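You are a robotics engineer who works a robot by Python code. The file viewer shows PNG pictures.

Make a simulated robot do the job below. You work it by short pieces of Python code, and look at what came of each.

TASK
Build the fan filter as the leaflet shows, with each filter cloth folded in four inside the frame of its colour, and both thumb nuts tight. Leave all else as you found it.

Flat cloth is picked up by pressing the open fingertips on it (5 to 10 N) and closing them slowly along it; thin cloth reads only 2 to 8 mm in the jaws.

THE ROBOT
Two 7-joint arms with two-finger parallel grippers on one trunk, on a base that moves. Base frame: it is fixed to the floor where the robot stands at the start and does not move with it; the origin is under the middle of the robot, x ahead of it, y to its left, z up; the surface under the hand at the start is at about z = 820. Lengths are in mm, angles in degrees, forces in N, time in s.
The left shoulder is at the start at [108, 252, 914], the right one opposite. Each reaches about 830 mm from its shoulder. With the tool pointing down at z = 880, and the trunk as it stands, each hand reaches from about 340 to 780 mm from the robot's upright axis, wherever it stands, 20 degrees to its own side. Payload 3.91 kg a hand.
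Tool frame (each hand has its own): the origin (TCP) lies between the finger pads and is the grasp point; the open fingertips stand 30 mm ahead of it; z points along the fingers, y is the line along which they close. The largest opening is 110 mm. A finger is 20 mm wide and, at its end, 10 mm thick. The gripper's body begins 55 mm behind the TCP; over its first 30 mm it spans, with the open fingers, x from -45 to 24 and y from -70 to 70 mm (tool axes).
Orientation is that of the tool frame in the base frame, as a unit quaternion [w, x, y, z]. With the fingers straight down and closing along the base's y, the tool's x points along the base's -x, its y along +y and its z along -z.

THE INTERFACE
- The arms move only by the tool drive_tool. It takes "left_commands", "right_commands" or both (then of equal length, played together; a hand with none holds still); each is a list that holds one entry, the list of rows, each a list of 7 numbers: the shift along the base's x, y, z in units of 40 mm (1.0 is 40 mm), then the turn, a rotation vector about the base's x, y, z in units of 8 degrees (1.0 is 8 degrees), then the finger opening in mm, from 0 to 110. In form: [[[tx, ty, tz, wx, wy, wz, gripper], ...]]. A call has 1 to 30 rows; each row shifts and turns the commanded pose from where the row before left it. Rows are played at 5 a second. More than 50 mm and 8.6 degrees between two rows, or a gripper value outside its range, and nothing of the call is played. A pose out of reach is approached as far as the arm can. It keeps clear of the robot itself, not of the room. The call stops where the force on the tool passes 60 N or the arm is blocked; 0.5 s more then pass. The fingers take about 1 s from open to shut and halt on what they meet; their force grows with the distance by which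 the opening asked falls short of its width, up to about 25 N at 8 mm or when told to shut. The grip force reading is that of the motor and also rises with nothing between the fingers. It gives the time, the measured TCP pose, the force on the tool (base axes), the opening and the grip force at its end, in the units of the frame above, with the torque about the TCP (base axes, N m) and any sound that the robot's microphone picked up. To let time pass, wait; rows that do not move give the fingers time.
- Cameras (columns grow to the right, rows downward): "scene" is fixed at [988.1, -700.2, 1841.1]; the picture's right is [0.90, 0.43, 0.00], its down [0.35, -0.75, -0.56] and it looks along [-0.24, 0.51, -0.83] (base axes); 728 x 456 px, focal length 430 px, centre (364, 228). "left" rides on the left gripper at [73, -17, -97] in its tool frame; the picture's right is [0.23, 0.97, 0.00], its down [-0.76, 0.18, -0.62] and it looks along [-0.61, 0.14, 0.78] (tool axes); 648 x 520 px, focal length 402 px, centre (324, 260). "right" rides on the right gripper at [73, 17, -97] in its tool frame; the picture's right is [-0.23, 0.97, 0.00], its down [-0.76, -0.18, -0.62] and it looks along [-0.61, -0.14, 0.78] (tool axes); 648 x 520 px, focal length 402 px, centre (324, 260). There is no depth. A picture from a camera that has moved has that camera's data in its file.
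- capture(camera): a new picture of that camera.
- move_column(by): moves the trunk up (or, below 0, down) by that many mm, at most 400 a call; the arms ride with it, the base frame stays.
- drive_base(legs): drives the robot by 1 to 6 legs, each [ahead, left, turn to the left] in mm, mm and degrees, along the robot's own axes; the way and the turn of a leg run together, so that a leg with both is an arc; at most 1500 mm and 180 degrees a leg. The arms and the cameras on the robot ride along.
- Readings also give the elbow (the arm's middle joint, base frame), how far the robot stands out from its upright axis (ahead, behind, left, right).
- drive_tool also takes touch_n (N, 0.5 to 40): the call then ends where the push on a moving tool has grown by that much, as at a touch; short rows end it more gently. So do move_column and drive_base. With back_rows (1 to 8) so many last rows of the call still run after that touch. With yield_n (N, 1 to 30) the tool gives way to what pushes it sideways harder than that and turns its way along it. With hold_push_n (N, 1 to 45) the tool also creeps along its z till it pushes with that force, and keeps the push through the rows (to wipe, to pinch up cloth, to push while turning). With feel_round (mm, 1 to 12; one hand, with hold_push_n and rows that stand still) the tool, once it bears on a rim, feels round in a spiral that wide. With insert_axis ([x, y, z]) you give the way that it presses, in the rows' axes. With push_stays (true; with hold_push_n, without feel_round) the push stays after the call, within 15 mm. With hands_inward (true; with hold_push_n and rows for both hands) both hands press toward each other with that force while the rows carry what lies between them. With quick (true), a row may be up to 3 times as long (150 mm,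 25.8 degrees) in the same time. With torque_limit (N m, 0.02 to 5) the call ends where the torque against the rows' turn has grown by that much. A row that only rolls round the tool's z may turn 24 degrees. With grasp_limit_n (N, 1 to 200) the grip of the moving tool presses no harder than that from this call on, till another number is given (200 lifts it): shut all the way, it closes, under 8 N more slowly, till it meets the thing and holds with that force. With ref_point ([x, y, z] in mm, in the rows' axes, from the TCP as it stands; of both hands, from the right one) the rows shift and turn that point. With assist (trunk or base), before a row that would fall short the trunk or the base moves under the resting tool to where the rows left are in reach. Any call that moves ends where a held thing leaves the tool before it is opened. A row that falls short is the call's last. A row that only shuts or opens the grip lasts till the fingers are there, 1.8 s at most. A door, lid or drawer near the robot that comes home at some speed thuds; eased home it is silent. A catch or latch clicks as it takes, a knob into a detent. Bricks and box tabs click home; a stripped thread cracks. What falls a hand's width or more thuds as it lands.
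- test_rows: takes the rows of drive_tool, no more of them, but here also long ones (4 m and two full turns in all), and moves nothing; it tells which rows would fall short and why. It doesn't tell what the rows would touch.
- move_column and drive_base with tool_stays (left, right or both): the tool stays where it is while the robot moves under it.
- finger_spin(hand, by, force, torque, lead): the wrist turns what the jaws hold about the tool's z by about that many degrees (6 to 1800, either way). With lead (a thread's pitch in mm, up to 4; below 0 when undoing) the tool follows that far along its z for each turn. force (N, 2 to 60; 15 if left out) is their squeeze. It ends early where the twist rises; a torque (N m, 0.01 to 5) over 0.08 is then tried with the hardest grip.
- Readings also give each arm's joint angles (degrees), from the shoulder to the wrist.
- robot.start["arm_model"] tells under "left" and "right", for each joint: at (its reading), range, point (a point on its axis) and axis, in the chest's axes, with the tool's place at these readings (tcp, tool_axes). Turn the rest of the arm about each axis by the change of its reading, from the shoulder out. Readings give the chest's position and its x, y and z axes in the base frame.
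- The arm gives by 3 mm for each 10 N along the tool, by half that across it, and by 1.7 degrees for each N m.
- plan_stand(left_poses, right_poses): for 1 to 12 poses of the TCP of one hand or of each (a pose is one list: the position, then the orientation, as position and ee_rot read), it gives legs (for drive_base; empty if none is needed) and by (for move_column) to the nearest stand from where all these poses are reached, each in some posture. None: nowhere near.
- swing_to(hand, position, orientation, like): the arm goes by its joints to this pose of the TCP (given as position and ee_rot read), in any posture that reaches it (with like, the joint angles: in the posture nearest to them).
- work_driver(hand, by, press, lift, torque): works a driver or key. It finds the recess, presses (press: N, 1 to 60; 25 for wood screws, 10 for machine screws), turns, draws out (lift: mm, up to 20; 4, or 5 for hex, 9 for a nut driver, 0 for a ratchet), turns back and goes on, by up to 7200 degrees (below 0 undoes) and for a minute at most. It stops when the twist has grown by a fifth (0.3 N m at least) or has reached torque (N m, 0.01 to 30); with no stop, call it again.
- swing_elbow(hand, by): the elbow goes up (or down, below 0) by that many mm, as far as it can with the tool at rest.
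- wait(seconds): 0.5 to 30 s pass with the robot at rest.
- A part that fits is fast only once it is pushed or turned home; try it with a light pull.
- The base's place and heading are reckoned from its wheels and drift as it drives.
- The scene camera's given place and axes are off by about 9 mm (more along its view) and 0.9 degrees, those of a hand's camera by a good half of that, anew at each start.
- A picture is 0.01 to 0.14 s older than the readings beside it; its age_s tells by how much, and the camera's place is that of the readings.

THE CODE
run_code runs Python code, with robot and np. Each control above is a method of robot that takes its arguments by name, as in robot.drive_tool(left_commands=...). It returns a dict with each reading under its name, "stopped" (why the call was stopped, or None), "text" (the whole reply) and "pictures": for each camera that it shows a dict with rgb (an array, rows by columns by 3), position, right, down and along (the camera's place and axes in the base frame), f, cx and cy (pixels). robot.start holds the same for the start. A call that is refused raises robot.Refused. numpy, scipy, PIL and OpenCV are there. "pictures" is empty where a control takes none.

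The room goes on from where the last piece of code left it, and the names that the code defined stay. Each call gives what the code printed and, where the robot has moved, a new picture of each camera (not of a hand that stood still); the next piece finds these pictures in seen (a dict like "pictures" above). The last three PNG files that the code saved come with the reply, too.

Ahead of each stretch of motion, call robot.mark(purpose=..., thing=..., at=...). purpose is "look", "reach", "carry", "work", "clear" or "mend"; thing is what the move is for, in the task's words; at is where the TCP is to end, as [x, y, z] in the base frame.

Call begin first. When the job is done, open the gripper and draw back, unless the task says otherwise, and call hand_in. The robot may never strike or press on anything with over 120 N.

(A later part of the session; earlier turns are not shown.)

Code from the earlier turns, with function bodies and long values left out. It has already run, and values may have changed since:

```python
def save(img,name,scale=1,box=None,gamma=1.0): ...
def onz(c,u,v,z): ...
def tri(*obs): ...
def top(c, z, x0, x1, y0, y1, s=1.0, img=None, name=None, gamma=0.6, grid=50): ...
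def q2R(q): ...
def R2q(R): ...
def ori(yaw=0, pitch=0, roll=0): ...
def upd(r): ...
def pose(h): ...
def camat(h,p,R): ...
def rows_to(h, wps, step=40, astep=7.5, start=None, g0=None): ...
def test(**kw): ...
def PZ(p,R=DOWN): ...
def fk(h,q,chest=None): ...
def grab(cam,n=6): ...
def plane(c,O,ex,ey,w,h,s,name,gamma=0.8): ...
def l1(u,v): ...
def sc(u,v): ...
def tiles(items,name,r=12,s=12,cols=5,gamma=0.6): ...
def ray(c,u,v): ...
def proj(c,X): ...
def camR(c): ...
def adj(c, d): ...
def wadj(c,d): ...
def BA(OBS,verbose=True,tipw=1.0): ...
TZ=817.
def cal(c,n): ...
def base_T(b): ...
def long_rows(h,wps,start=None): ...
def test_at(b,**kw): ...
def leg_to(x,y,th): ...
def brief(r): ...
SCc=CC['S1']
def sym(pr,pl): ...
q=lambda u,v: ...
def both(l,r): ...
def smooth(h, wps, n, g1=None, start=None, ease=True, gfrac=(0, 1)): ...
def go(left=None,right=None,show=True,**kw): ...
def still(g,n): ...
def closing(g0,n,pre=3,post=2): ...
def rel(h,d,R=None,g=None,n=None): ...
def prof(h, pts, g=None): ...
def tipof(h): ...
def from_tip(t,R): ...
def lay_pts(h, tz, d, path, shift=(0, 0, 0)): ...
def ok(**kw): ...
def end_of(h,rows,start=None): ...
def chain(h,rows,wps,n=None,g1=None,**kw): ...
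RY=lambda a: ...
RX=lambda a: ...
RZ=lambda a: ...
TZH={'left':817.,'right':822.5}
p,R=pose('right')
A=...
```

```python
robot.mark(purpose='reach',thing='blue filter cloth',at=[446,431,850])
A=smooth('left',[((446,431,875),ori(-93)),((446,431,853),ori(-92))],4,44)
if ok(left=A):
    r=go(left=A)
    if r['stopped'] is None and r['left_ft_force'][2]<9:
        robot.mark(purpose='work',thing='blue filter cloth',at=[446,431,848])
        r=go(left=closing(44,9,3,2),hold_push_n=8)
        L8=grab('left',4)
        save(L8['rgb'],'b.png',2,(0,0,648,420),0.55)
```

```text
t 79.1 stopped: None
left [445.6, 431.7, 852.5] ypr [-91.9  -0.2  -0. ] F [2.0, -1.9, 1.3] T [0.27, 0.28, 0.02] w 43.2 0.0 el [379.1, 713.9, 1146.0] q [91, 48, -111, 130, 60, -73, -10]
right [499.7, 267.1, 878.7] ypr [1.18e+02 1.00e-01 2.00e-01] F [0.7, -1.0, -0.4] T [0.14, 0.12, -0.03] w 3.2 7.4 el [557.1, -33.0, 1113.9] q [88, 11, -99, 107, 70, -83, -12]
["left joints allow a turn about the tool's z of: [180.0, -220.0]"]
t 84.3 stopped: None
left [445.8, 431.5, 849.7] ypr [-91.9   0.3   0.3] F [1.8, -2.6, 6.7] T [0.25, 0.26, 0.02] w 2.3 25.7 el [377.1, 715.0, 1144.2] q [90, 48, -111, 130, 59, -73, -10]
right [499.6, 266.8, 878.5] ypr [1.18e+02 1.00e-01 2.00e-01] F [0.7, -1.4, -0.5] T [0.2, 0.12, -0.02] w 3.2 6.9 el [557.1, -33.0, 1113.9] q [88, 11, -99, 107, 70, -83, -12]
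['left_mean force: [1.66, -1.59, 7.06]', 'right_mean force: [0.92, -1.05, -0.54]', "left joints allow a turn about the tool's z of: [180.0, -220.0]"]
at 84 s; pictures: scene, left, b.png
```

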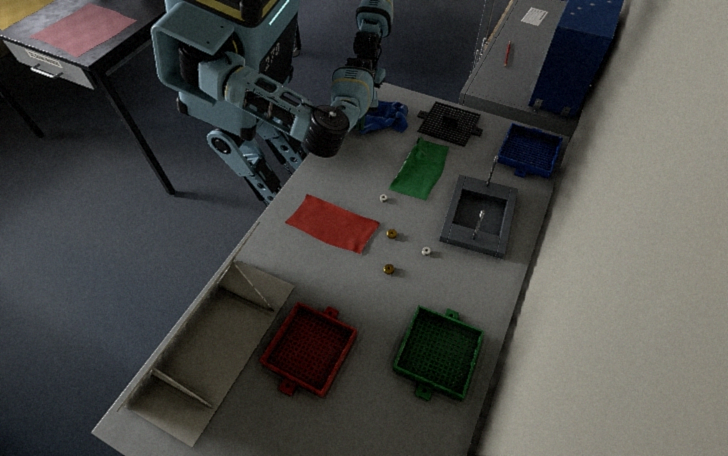

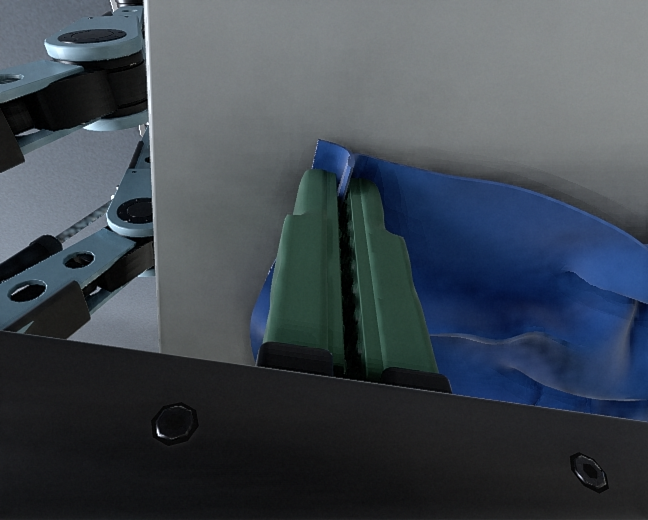

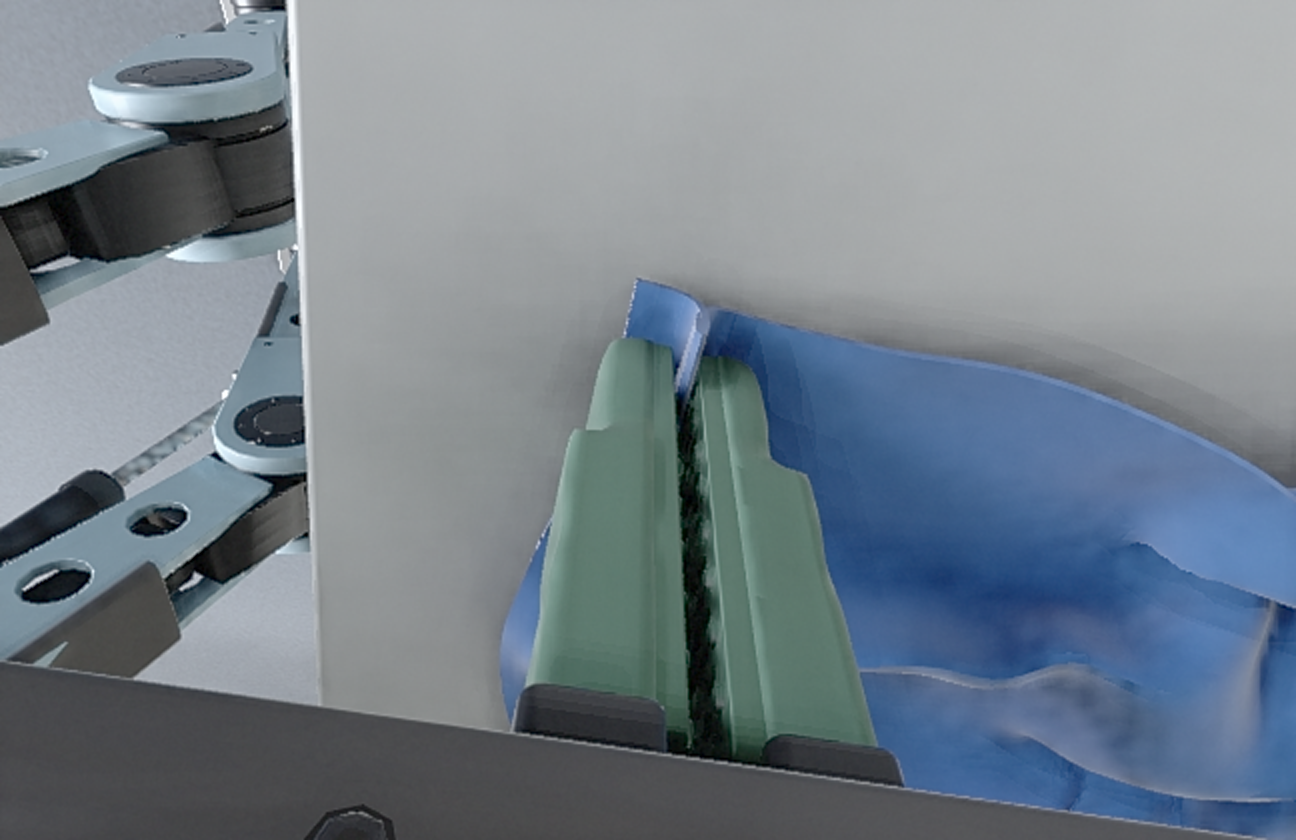

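```python
robot.mark(purpose='work',thing='blue filter cloth',at=[635,102,1072])
pl,Rl=pose('left');pr,Rr_=pose('right')
A={'left':smooth('left',[(pl+[0,0,70],Rl),((500,425,1080),ori(-88)),((590,335,1075),ori(-90)),((635,297,1068),ori(-90))],16,0),
   'right':smooth('right',[(pr+[0,-15,45],ori(105)),((510,228,1085),ori(92)),((590,139,1079),ori(90)),((635,102,1072),ori(90))],16,0)}
d=[np.linalg.norm(end_of('left',A['left'][:i])[0]-end_of('right',A['right'][:i])[0]).round(0) for i in range(17)];print(d)
if ok(**A) and max(d)<203:
    r=go(**A)
    S3=grab('scene',4);save(S3['rgb'],'a.png',5,(300,60,500,250),0.6)
```

```text
[np.float64(176.0), np.float64(177.0), np.float64(180.0), np.float64(183.0), np.float64(185.0), np.float64(188.0), np.float64(190.0), np.float64(191.0), np.float64(193.0), np.float64(195.0), np.float64(196.0), np.float64(197.0), np.float64(197.0), np.float64(197.0), np.float64(197.0), np.float64(196.0), np.float64(195.0)]
t 87.9 stopped: None
left [635.3, 297.0, 1065.0] ypr [-89.8  -0.2  -0.2] F [2.1, -2.0, 1.0] T [0.27, 0.29, 0.0] w 2.3 25.2 el [490.0, 569.0, 1253.1] q [112, 17, -92, 92, 96, -90, -22]
right [635.2, 101.5, 1072.4] ypr [90.   0.2  0.1] F [0.5, -0.4, -0.7] T [0.08, 0.09, -0.01] w 3.1 7.4 el [540.1, -187.9, 1213.9] q [104, 39, -80, 109, 91, -99, -13]
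["left joints allow a turn about the tool's z of: [150.0, -220.0]", "right joints allow a turn about the tool's z of: [180.0, -160.0]"]
at 90 s; pictures: scene, right, left, a.png
```

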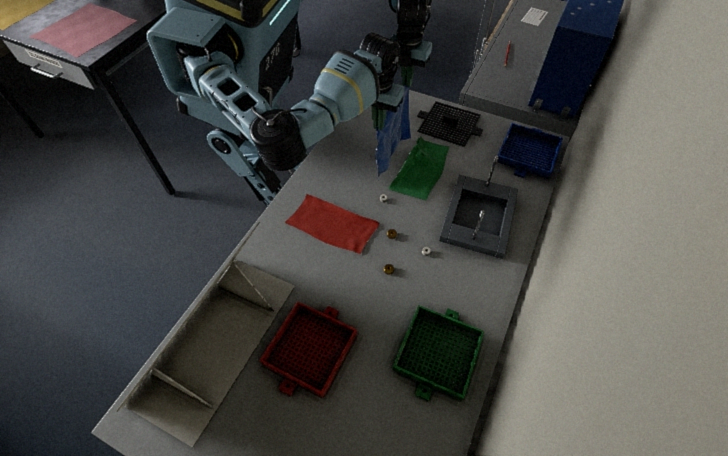

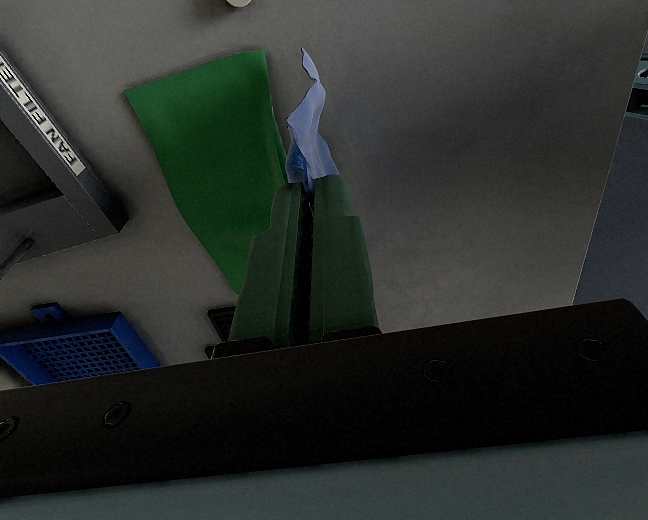

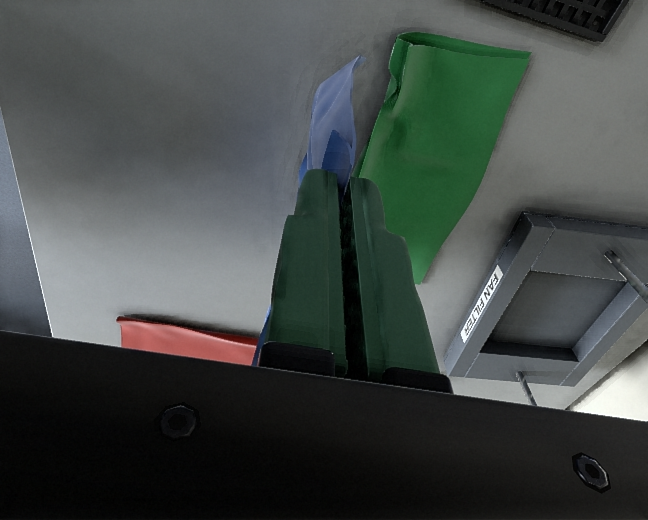

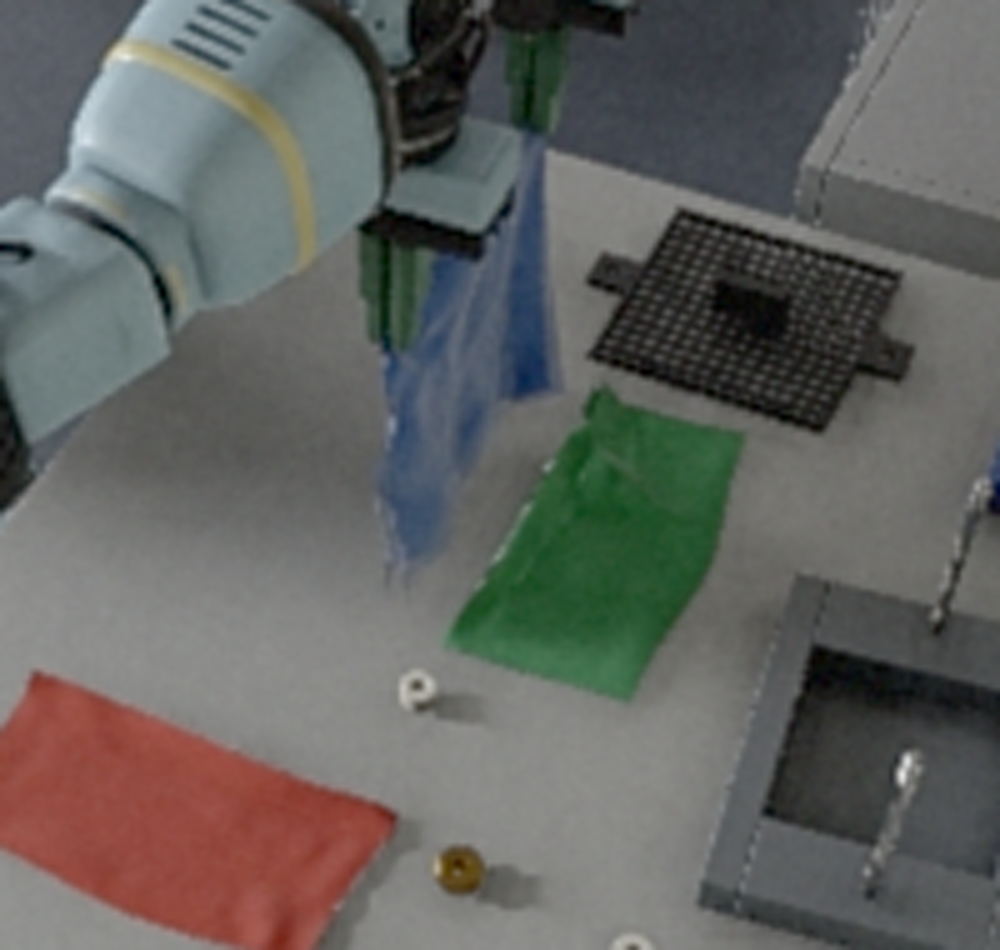

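```python
L9=grab('left',1);R9=grab('right',1);S9=grab('scene',3)
save(S9['rgb'],'a.png',8,(350,70,470,200),0.6)
save(L9['rgb'],'b.png',4,(230,20,560,300),0.6)
save(R9['rgb'],'c.png',4,(110,20,440,300),0.5)
```

```text
at 91 s; pictures: a.png, b.png, c.png
```

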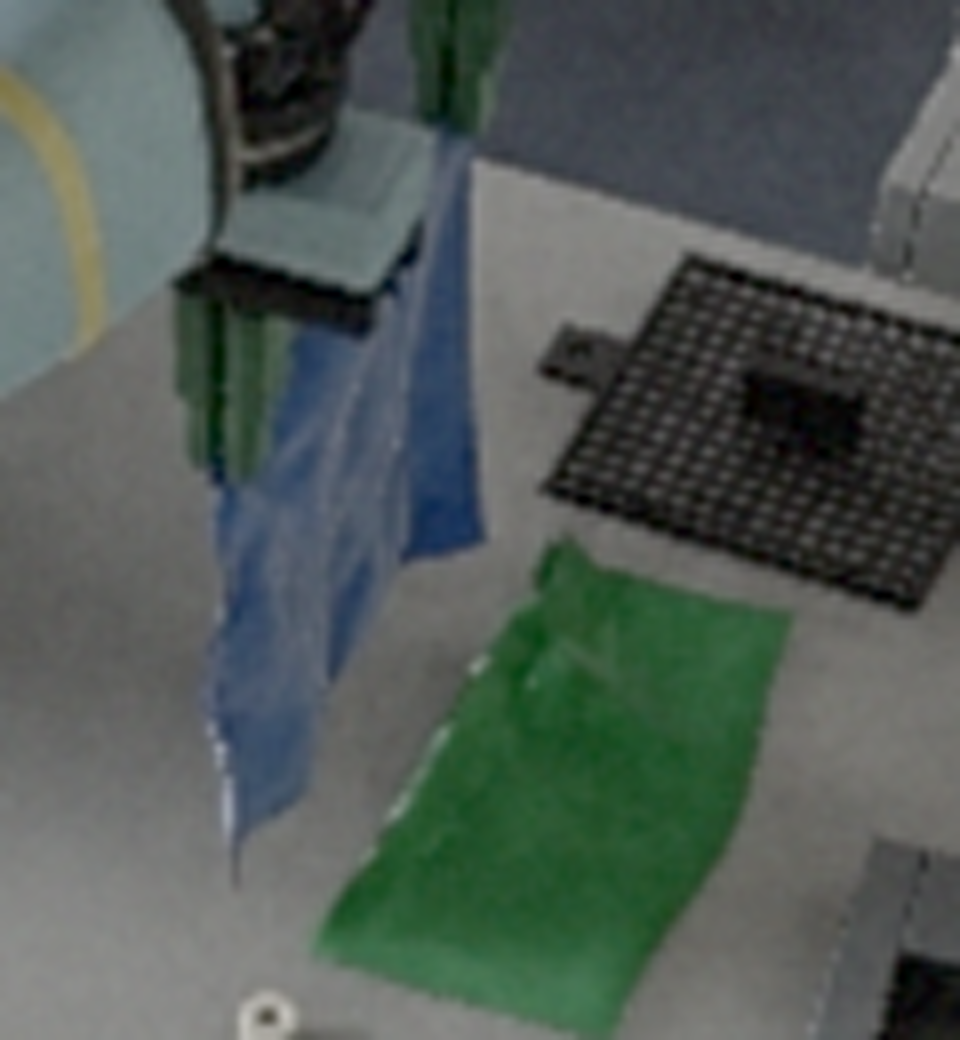

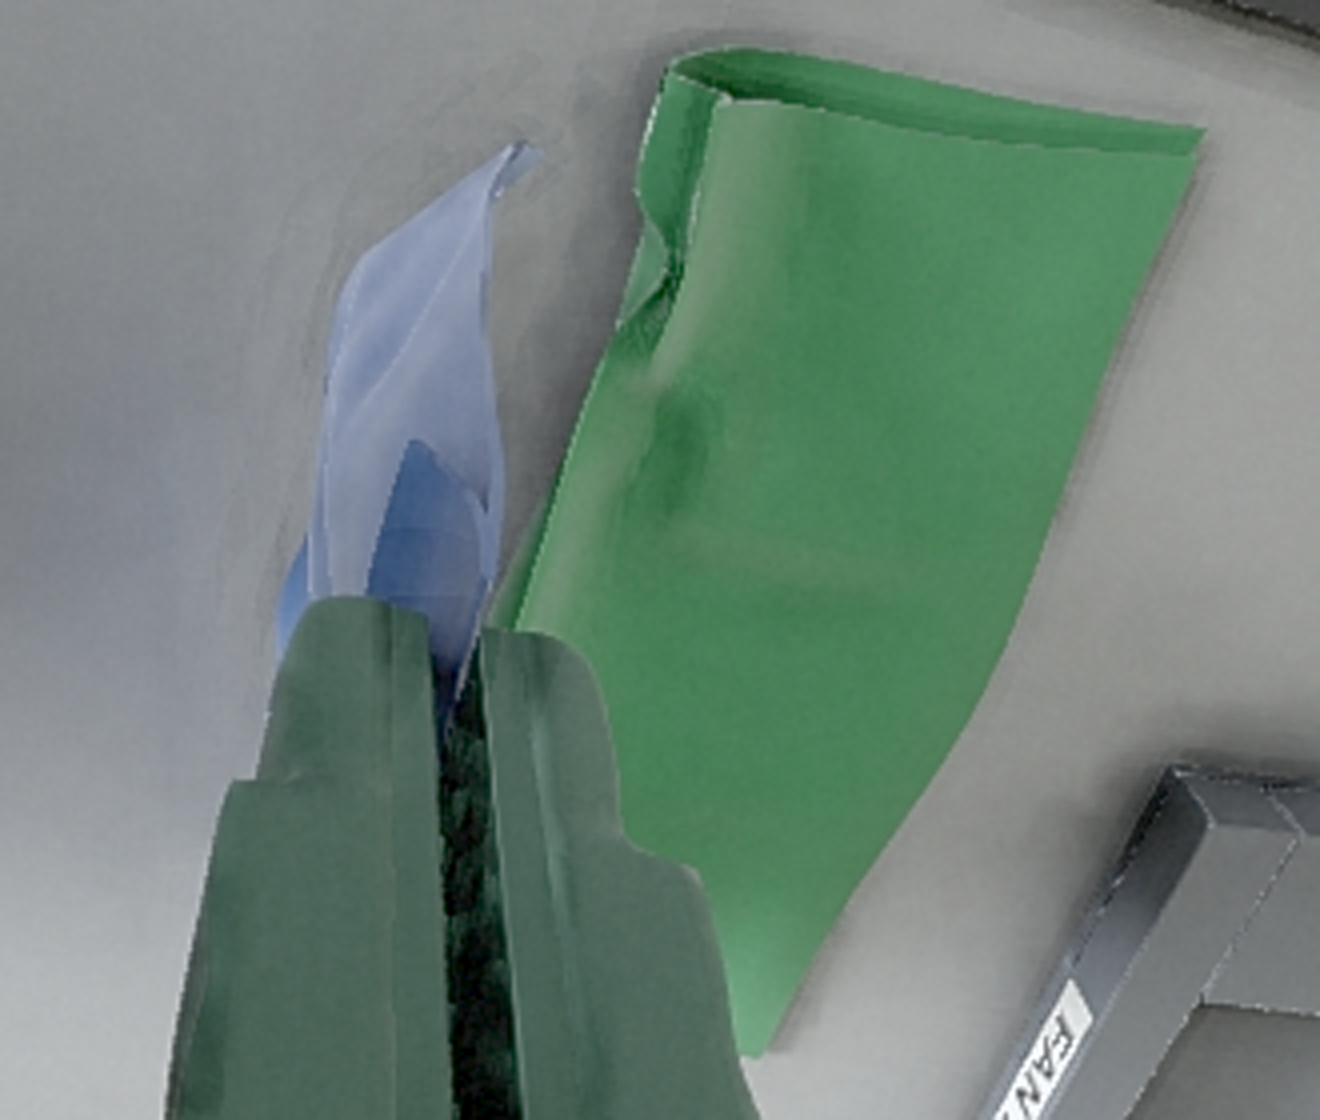

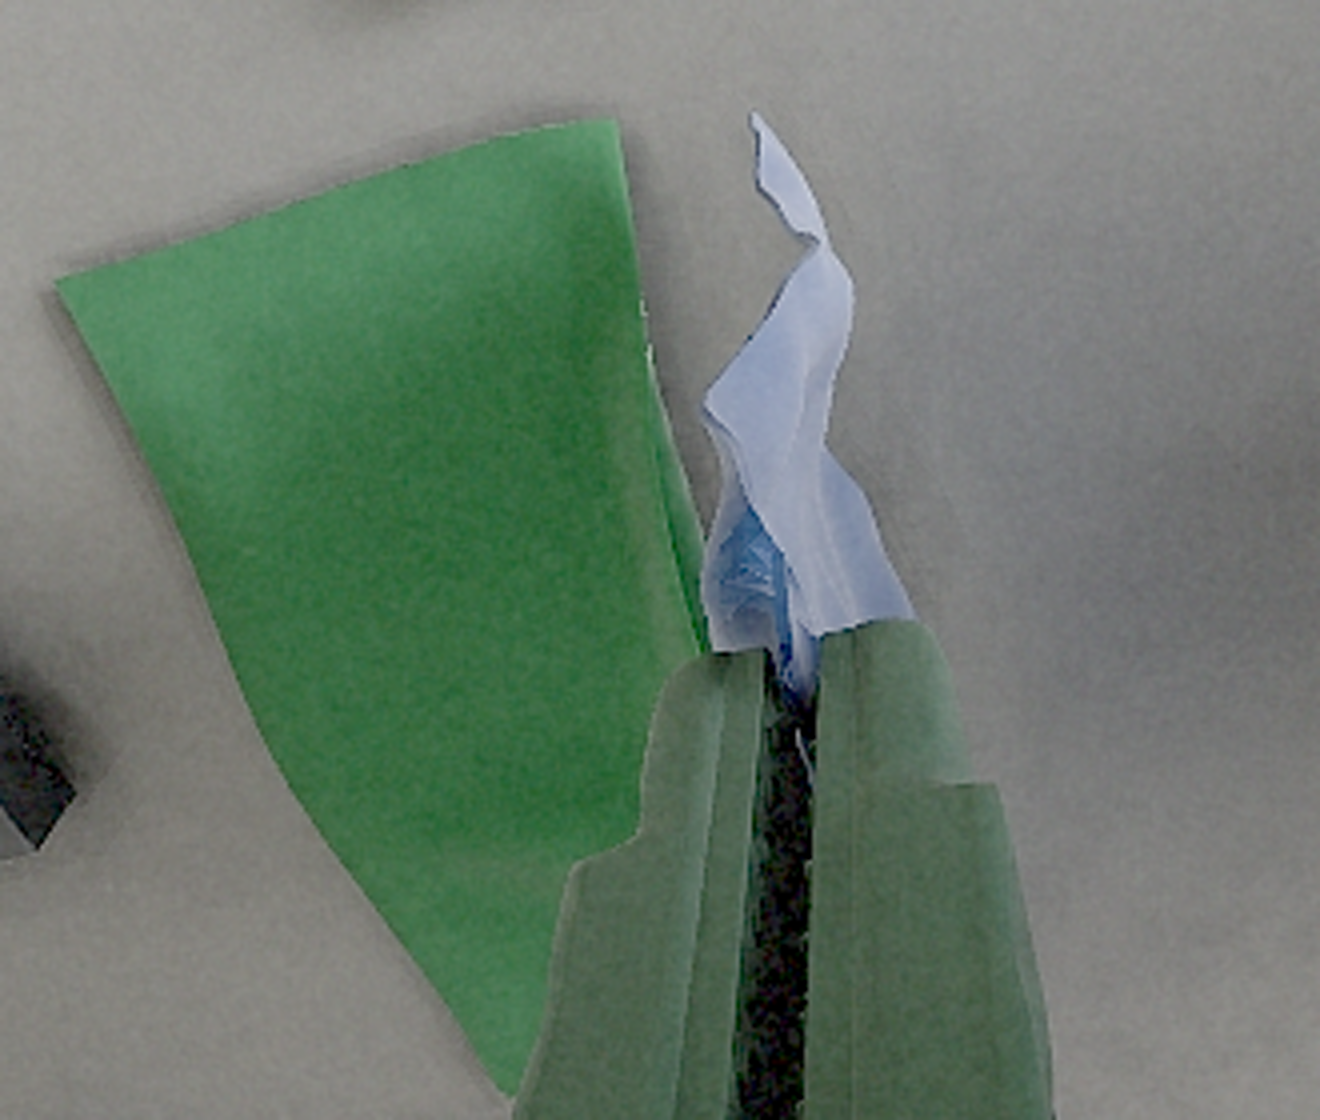

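```python
def shiftc(c,d): 
    o=dict(c);o['position']=np.array(c['position'])+np.array(d,float);return o
Sd=shiftc(SCc,(-5,-10,0))
print(tri((cal(L9,'left'),230+543/4,20+155/4),(Sd,350+486/8,70+543/8)))
print(tri((cal(R9,'right'),110+753/4,20+113/4),(shiftc(SCc,(-2,-11,4)),350+237/8,70+888/8)))
for uv in [(230+1203/4,20+128/4),(230+1196/4,20+155/4),(230+668/4,20+68/4),(230+760/4,20+1057/4)]: print(onz(cal(L9,'left'),*uv,820).round(0))
for uv in [(110+56/4,20+282/4),(110+617/4,20+120/4)]: print(onz(cal(R9,'right'),*uv,826).round(0))
```

```text
(array([661.54147578, 300.29968517, 833.48037929]), [array([ 0.7, -0.1]), array([-0.2,  0. ])])
(array([647.78374807,  85.34154536, 841.24425069]), [array([-0.9,  1.2]), array([-0.3,  0.1])])
[781. 330. 820.]
[782. 326. 820.]
[681. 317. 820.]
[790.  89. 820.]
[797.  85. 826.]
[675.  83. 826.]
at 91 s; pictures: none, as the robot has not moved
```

```python
path=[(-4,213,0,.3,0),(-2,201,0,.7,0),(8,187,0,1,0),(24,171,1,1,0),(42,153,2,1,0),(61,134,3,1,0),(80,115,4,1,0),(99,96,5,1,0),(118,77,6,1,0),(137,58,7,1,0),(155,41,8,1,0),(171,26,8,1,0),(184,15,8,1,0),(192,9,8,1,0),(195,7,8,1,0)]
TZH={'left':818.,'right':823.}
A={h:prof(h,lay_pts(h,TZH[h],(-1,0),path,(0,2.5 if h=='left' else -2.5,0))) for h in('left','right')}
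robot.mark(purpose='work',thing='blue filter cloth',at=[436,99,860])
if ok(**A):
    r=go(**A)
    S3=grab('scene',4);save(S3['rgb'],'a.png',5,(280,80,480,250),0.6)
```

```text
t 94.6 stopped: None
left [436.0, 299.0, 855.4] ypr [-89.9  -0.1   7.7] F [1.9, -3.0, 1.5] T [0.25, 0.29, 0.04] w 2.3 24.8 el [469.0, 589.7, 1127.9] q [92, 21, -114, 128, 53, -79, 18]
right [435.7, 99.5, 859.9] ypr [90.1  0.2 -8. ] F [0.6, -0.2, 2.4] T [0.11, 0.09, 0.0] w 3.4 8.2 el [500.0, -195.0, 1079.0] q [77, 39, -104, 140, 43, -90, 22]
["left joints allow a turn about the tool's z of: [220.0, -200.0]", "right joints allow a turn about the tool's z of: [190.0, -230.0]"]
at 95 s; pictures: scene, right, left, a.png
```

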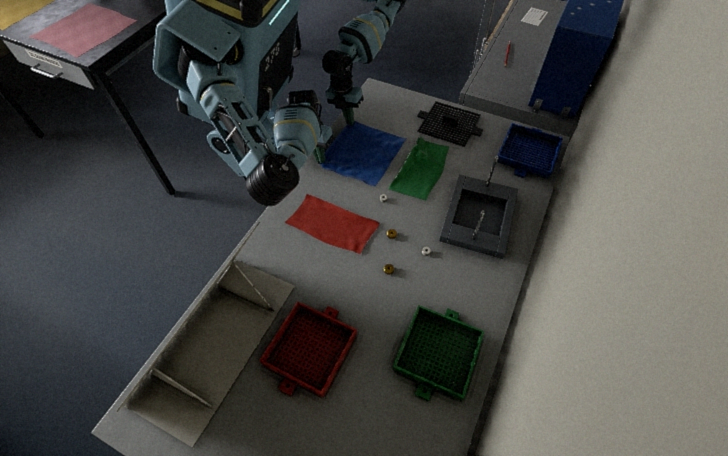

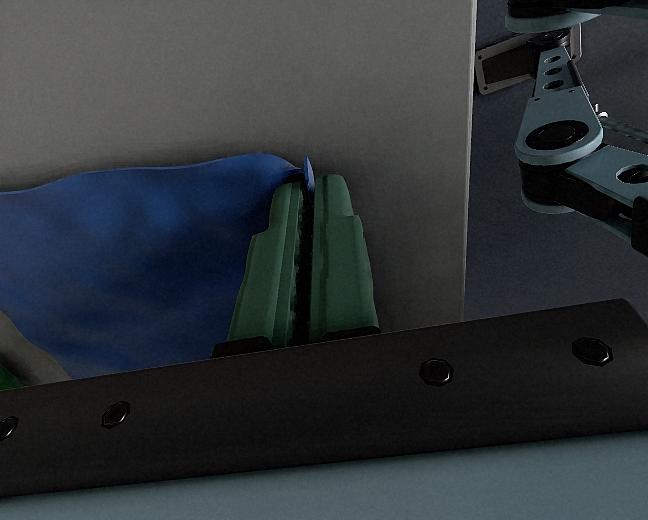

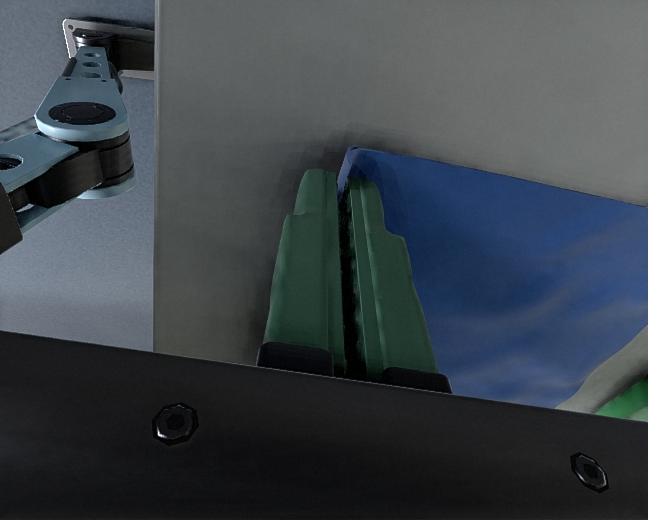

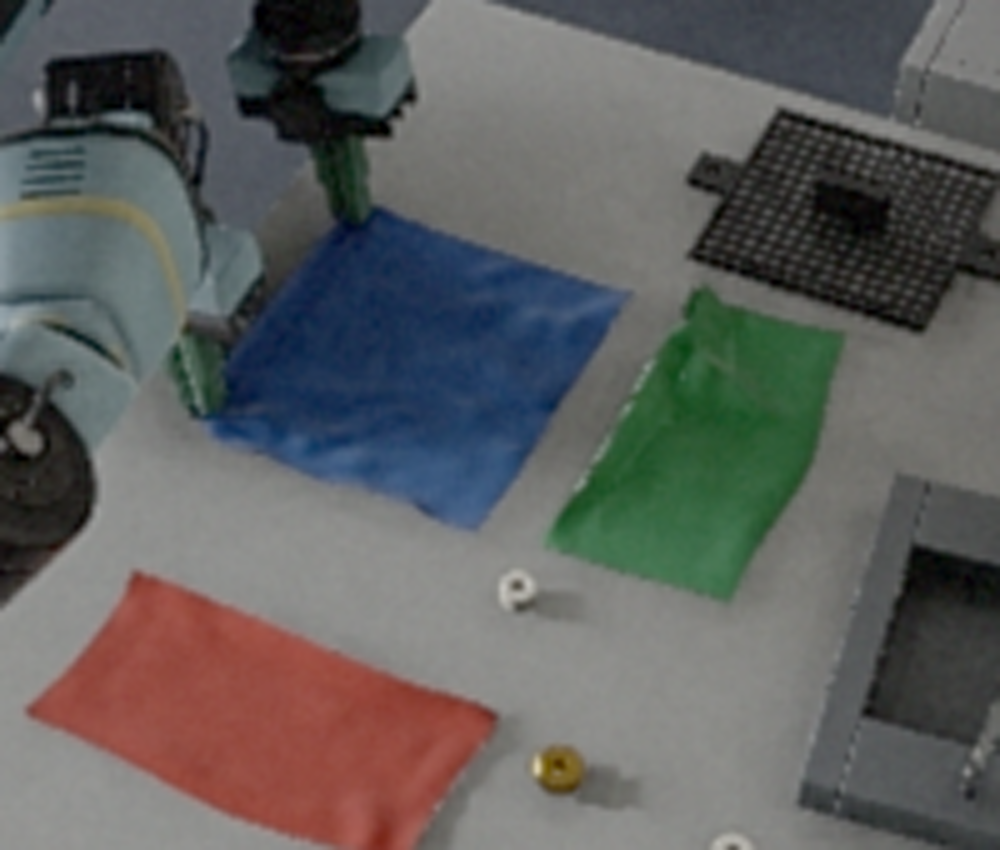

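```python
A={}
for h in('left','right'):
    A[h]=prof(h,lay_pts(h,TZH[h],(-1,0),[(0,9,0,0,8),(3,10,0,0,16),(10,11,0,0,20),(19,15,0,0,20),(26,28,-2,0,22),(27,55,-4,0,28)]))
A['left']=chain('left',A['left'],[((420,295,950),ori(-90)),((520,288,935),ori(-90))],6,52)
A['right']=chain('right',A['right'],[((420,105,950),ori(90)),((520,112,935),ori(90))],6,52)
if ok(**A):
    robot.mark(purpose='clear',thing='blue filter cloth',at=[520,112,935])
    r=go(**A)
    L7=grab('left',4);R7=grab('right',4);S7=grab('scene',4)
    top(cal(L7,'left'),TZ+2,360,700,40,360,3,None,'a.png',0.6,grid=20);
    top(cal(R7,'right'),TZ+7,360,700,40,360,3,None,'b.png',0.5,grid=20);
    save(S7['rgb'],'c.png',5,(280,80,480,250),0.6)
```

```text
right hand would fall short: row 6 (row 6: joint 4 at its end (1 is at the shoulder); short by 27.0 mm and 2.0 degrees; another posture of the arm reaches the last pose; with assist the robot looks for a place from which the rows are in reach)
at 95 s; pictures: scene
```

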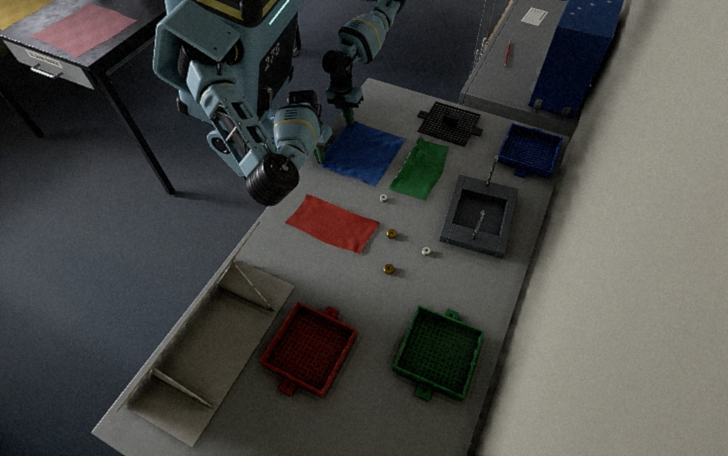

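```python
A={}
for h in('left','right'):
    A[h]=prof(h,lay_pts(h,TZH[h],(-1,0),[(0,9,0,0,8),(3,10,-1,0,16),(10,11,-3,0,20),(18,15,-6,0,20),(24,28,-8,0,22),(22,50,-10,0,28)]))
A['left']=chain('left',A['left'],[((450,295,945),ori(-90)),((520,288,935),ori(-90))],6,52)
A['right']=chain('right',A['right'],[((450,105,945),ori(90)),((520,112,935),ori(90))],6,52)
if ok(**A):
    robot.mark(purpose='clear',thing='blue filter cloth',at=[520,112,935])
    r=go(**A)
    L7=grab('left',4);R7=grab('right',4);S7=grab('scene',4)
    top(cal(L7,'left'),TZ+2,360,700,40,360,3,None,'a.png',0.6,grid=20);
    top(cal(R7,'right'),TZ+7,360,700,40,360,3,None,'b.png',0.5,grid=20);
    save(S7['rgb'],'c.png',5,(280,80,480,250),0.6)
```

```text
t 97.8 stopped: None
left [520.1, 288.6, 934.9] ypr [-90.1  -0.4   0.1] F [2.3, -2.1, 1.3] T [0.29, 0.3, 0.01] w 51.8 0.1 el [482.0, 588.1, 1183.9] q [100, 20, -102, 115, 79, -80, -2]
right [520.7, 111.8, 934.6] ypr [89.8  0.2  0. ] F [0.7, -0.2, -0.5] T [0.05, 0.12, -0.02] w 52.6 0.1 el [523.2, -197.0, 1136.0] q [88, 40, -90, 128, 72, -89, 6]
["left joints allow a turn about the tool's z of: [170.0, -180.0]", "right joints allow a turn about the tool's z of: [170.0, -180.0]"]
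at 98 s; pictures: scene, right, left, a.png, b.png, c.png
```

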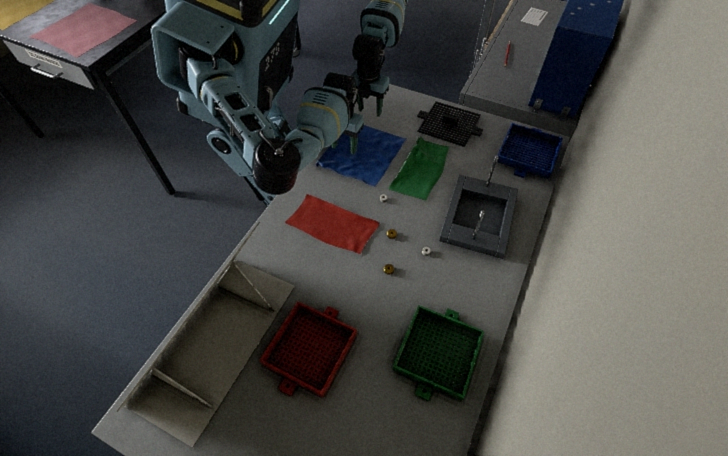

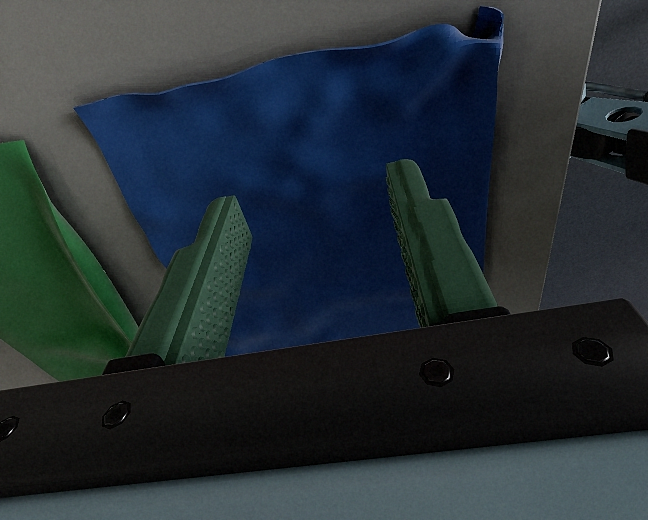

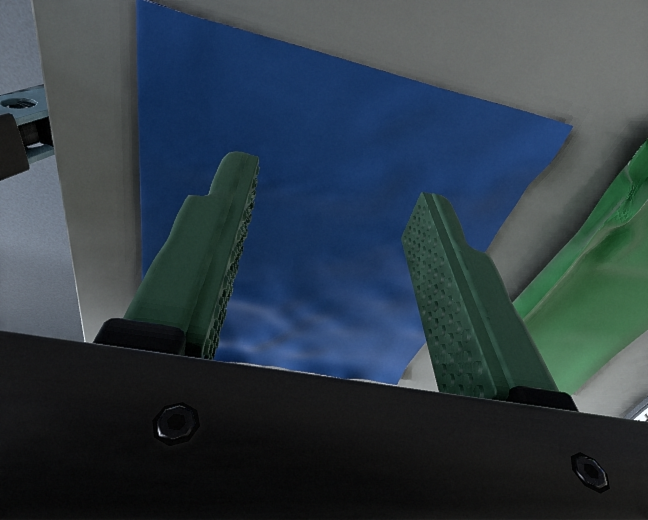

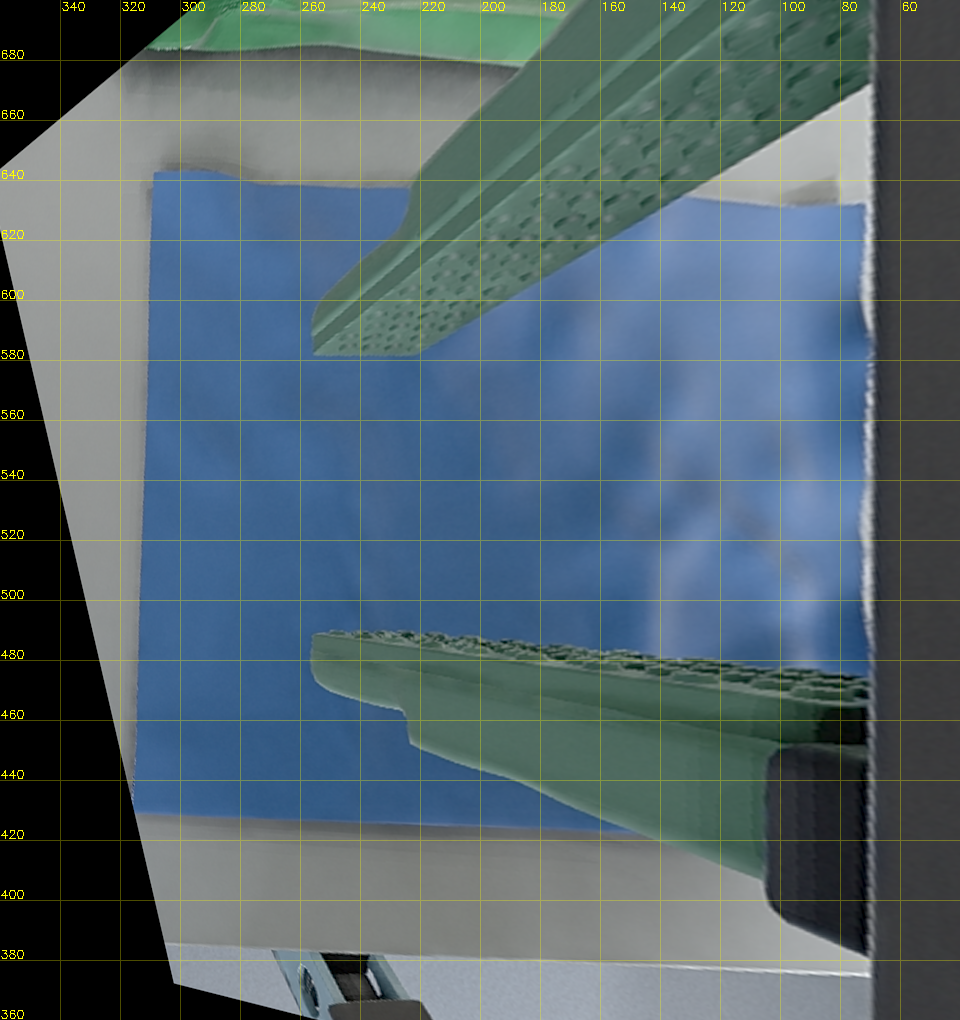

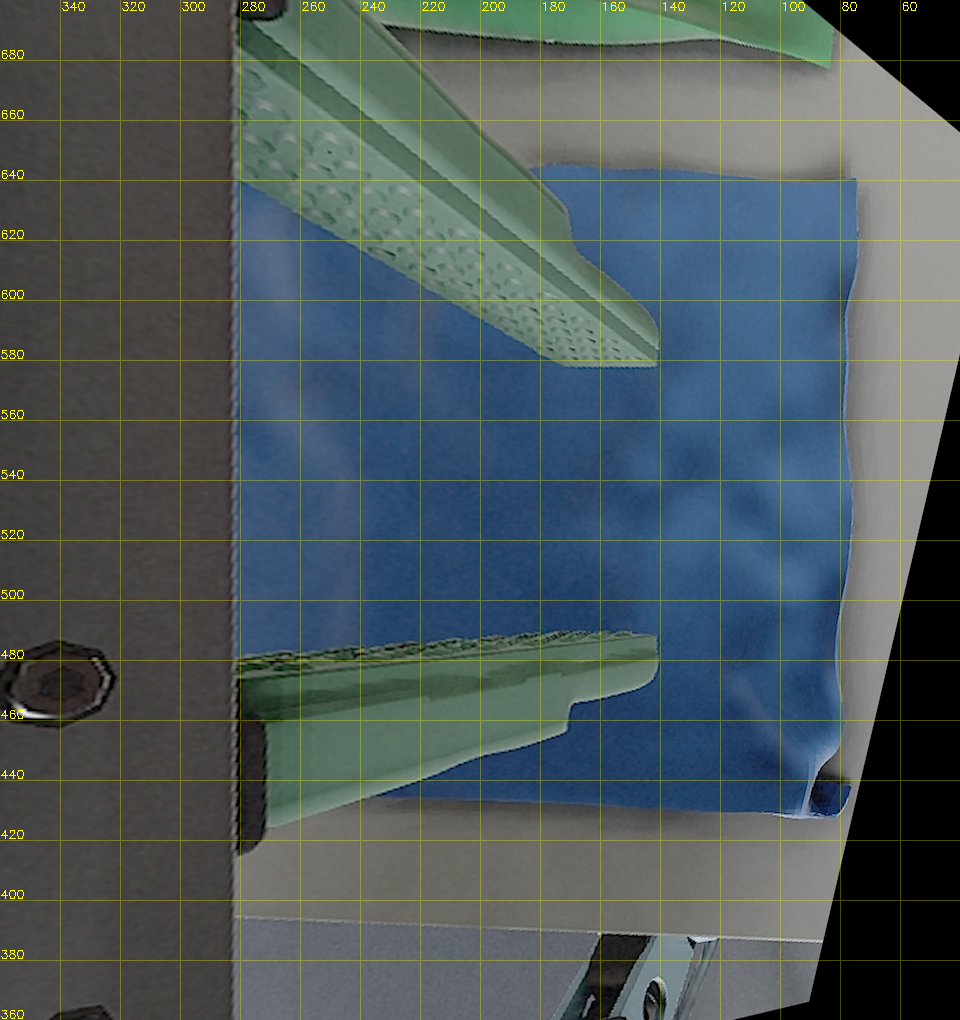

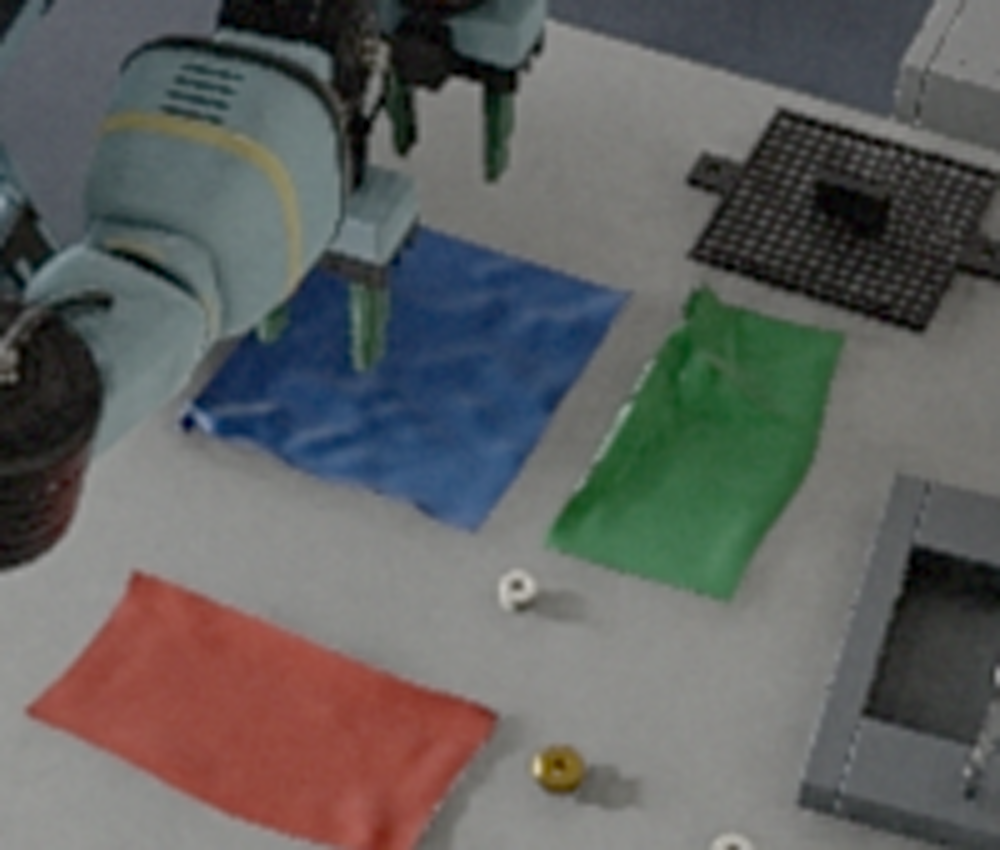

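```python
robot.mark(purpose='reach',thing='blue filter cloth',at=[520,108,860])
A={'left':smooth('left',[((520,283,900),ori(-91.5)),((520,283,854),ori(-91.5))],5,48),
   'right':smooth('right',[((520,108,900),ori(88.5)),((520,108,861),ori(88.5))],5,48)}
if ok(**A):
    r=go(**A)
    if r['stopped'] is None and max(abs(r['left_ft_force'][2]),abs(r['right_ft_force'][2]))<9:
        robot.mark(purpose='work',thing='blue filter cloth',at=[520,108,852])
        r=go(closing(48,10,3,2),closing(48,10,3,2),hold_push_n=8)
```

```text
t 99.2 stopped: None
left [519.3, 282.5, 853.7] ypr [-91.5  -0.1   0.1] F [1.9, -1.9, 1.5] T [0.27, 0.23, 0.01] w 49.0 0.0 el [479.1, 573.0, 1138.1] q [93, 18, -108, 108, 71, -74, -4]
right [520.1, 107.7, 860.5] ypr [88.5 -0.4  0.1] F [0.2, -0.3, 0.0] T [0.04, 0.04, -0.01] w 48.8 0.1 el [510.0, -195.0, 1100.0] q [81, 40, -95, 123, 62, -84, 4]
["left joints allow a turn about the tool's z of: [170.0, -210.0]", "right joints allow a turn about the tool's z of: [190.0, -190.0]"]
t 104.6 stopped: None
left [520.1, 282.4, 848.2] ypr [-91.6   0.4   0.1] F [3.2, -2.8, 8.2] T [0.3, 0.3, -0.01] w 2.2 24.7 el [476.9, 573.9, 1134.0] q [92, 18, -108, 107, 70, -73, -4]
right [519.3, 108.4, 853.7] ypr [88.5 -0.4 -0.1] F [0.0, -0.5, 9.0] T [0.12, 0.08, -0.02] w 2.9 10.1 el [509.0, -194.1, 1095.9] q [80, 39, -95, 122, 61, -83, 4]
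['left_mean force: [1.82, -1.75, 6.71]', 'right_mean force: [1.03, -0.62, 7.12]', "left joints allow a turn about the tool's z of: [170.0, -210.0]", "right joints allow a turn about the tool's z of: [190.0, -190.0]"]
at 105 s; pictures: scene, right, left
```

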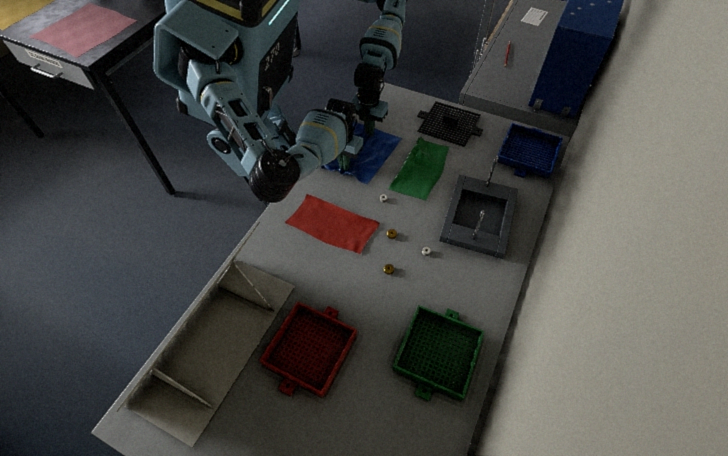

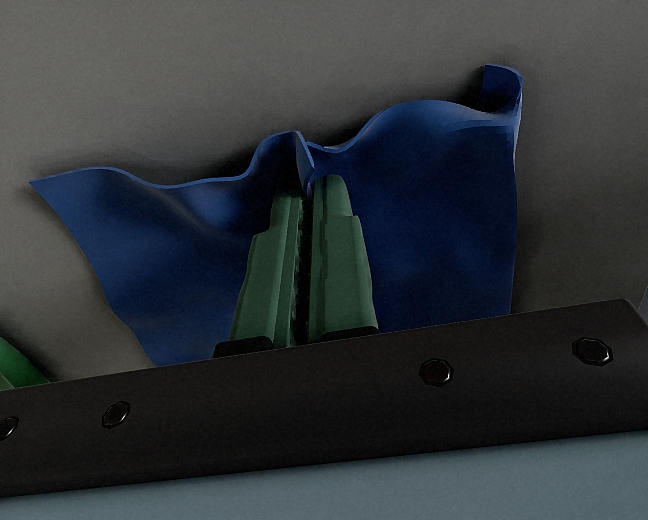

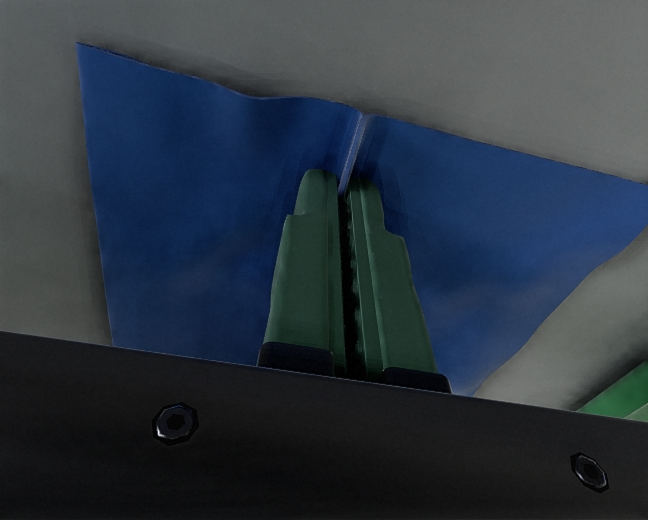

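```python
robot.mark(purpose='work',thing='blue filter cloth',at=[650,108,988])
zs=[4,14,32,56,82,104]
A={}
for h,dy in(('left',2),('right',-2)):
    p,R=pose(h);rows=prof(h,[(p+[z*0.25,dy*min(z/30,1),z],R) for z in zs],0)
    A[h]=chain(h,rows,[(p+[40,dy,145],R),(np.array([650,p[1]+dy,p[2]+138]),RY(-5)*ori(-90 if h=='left' else 90))],7,0)
if ok(**A):
    r=go(**A)
    L9=grab('left',1);R9=grab('right',1);S9=grab('scene',3)
    save(S9['rgb'],'a.png',8,(350,90,470,210),0.6)
    save(L9['rgb'],'b.png',4,(200,0,480,260),0.6)
    save(R9['rgb'],'c.png',4,(180,0,460,260),0.5)
```

```text
t 108.9 stopped: None
left [649.1, 284.5, 984.4] ypr [-90.1   0.1   4.9] F [1.7, -4.1, 0.8] T [0.18, 0.26, 0.0] w 2.2 24.7 el [495.0, 558.2, 1211.9] q [105, 15, -97, 91, 84, -81, -21]
right [650.4, 106.1, 989.3] ypr [89.8  0.3 -4.7] F [0.7, 2.1, -0.1] T [0.1, 0.11, -0.01] w 2.5 9.6 el [535.9, -186.9, 1170.1] q [95, 38, -83, 109, 77, -91, -13]
["left joints allow a turn about the tool's z of: [150.0, -190.0]", "right joints allow a turn about the tool's z of: [190.0, -160.0]"]
at 110 s; pictures: scene, right, left, a.png, b.png, c.png
```

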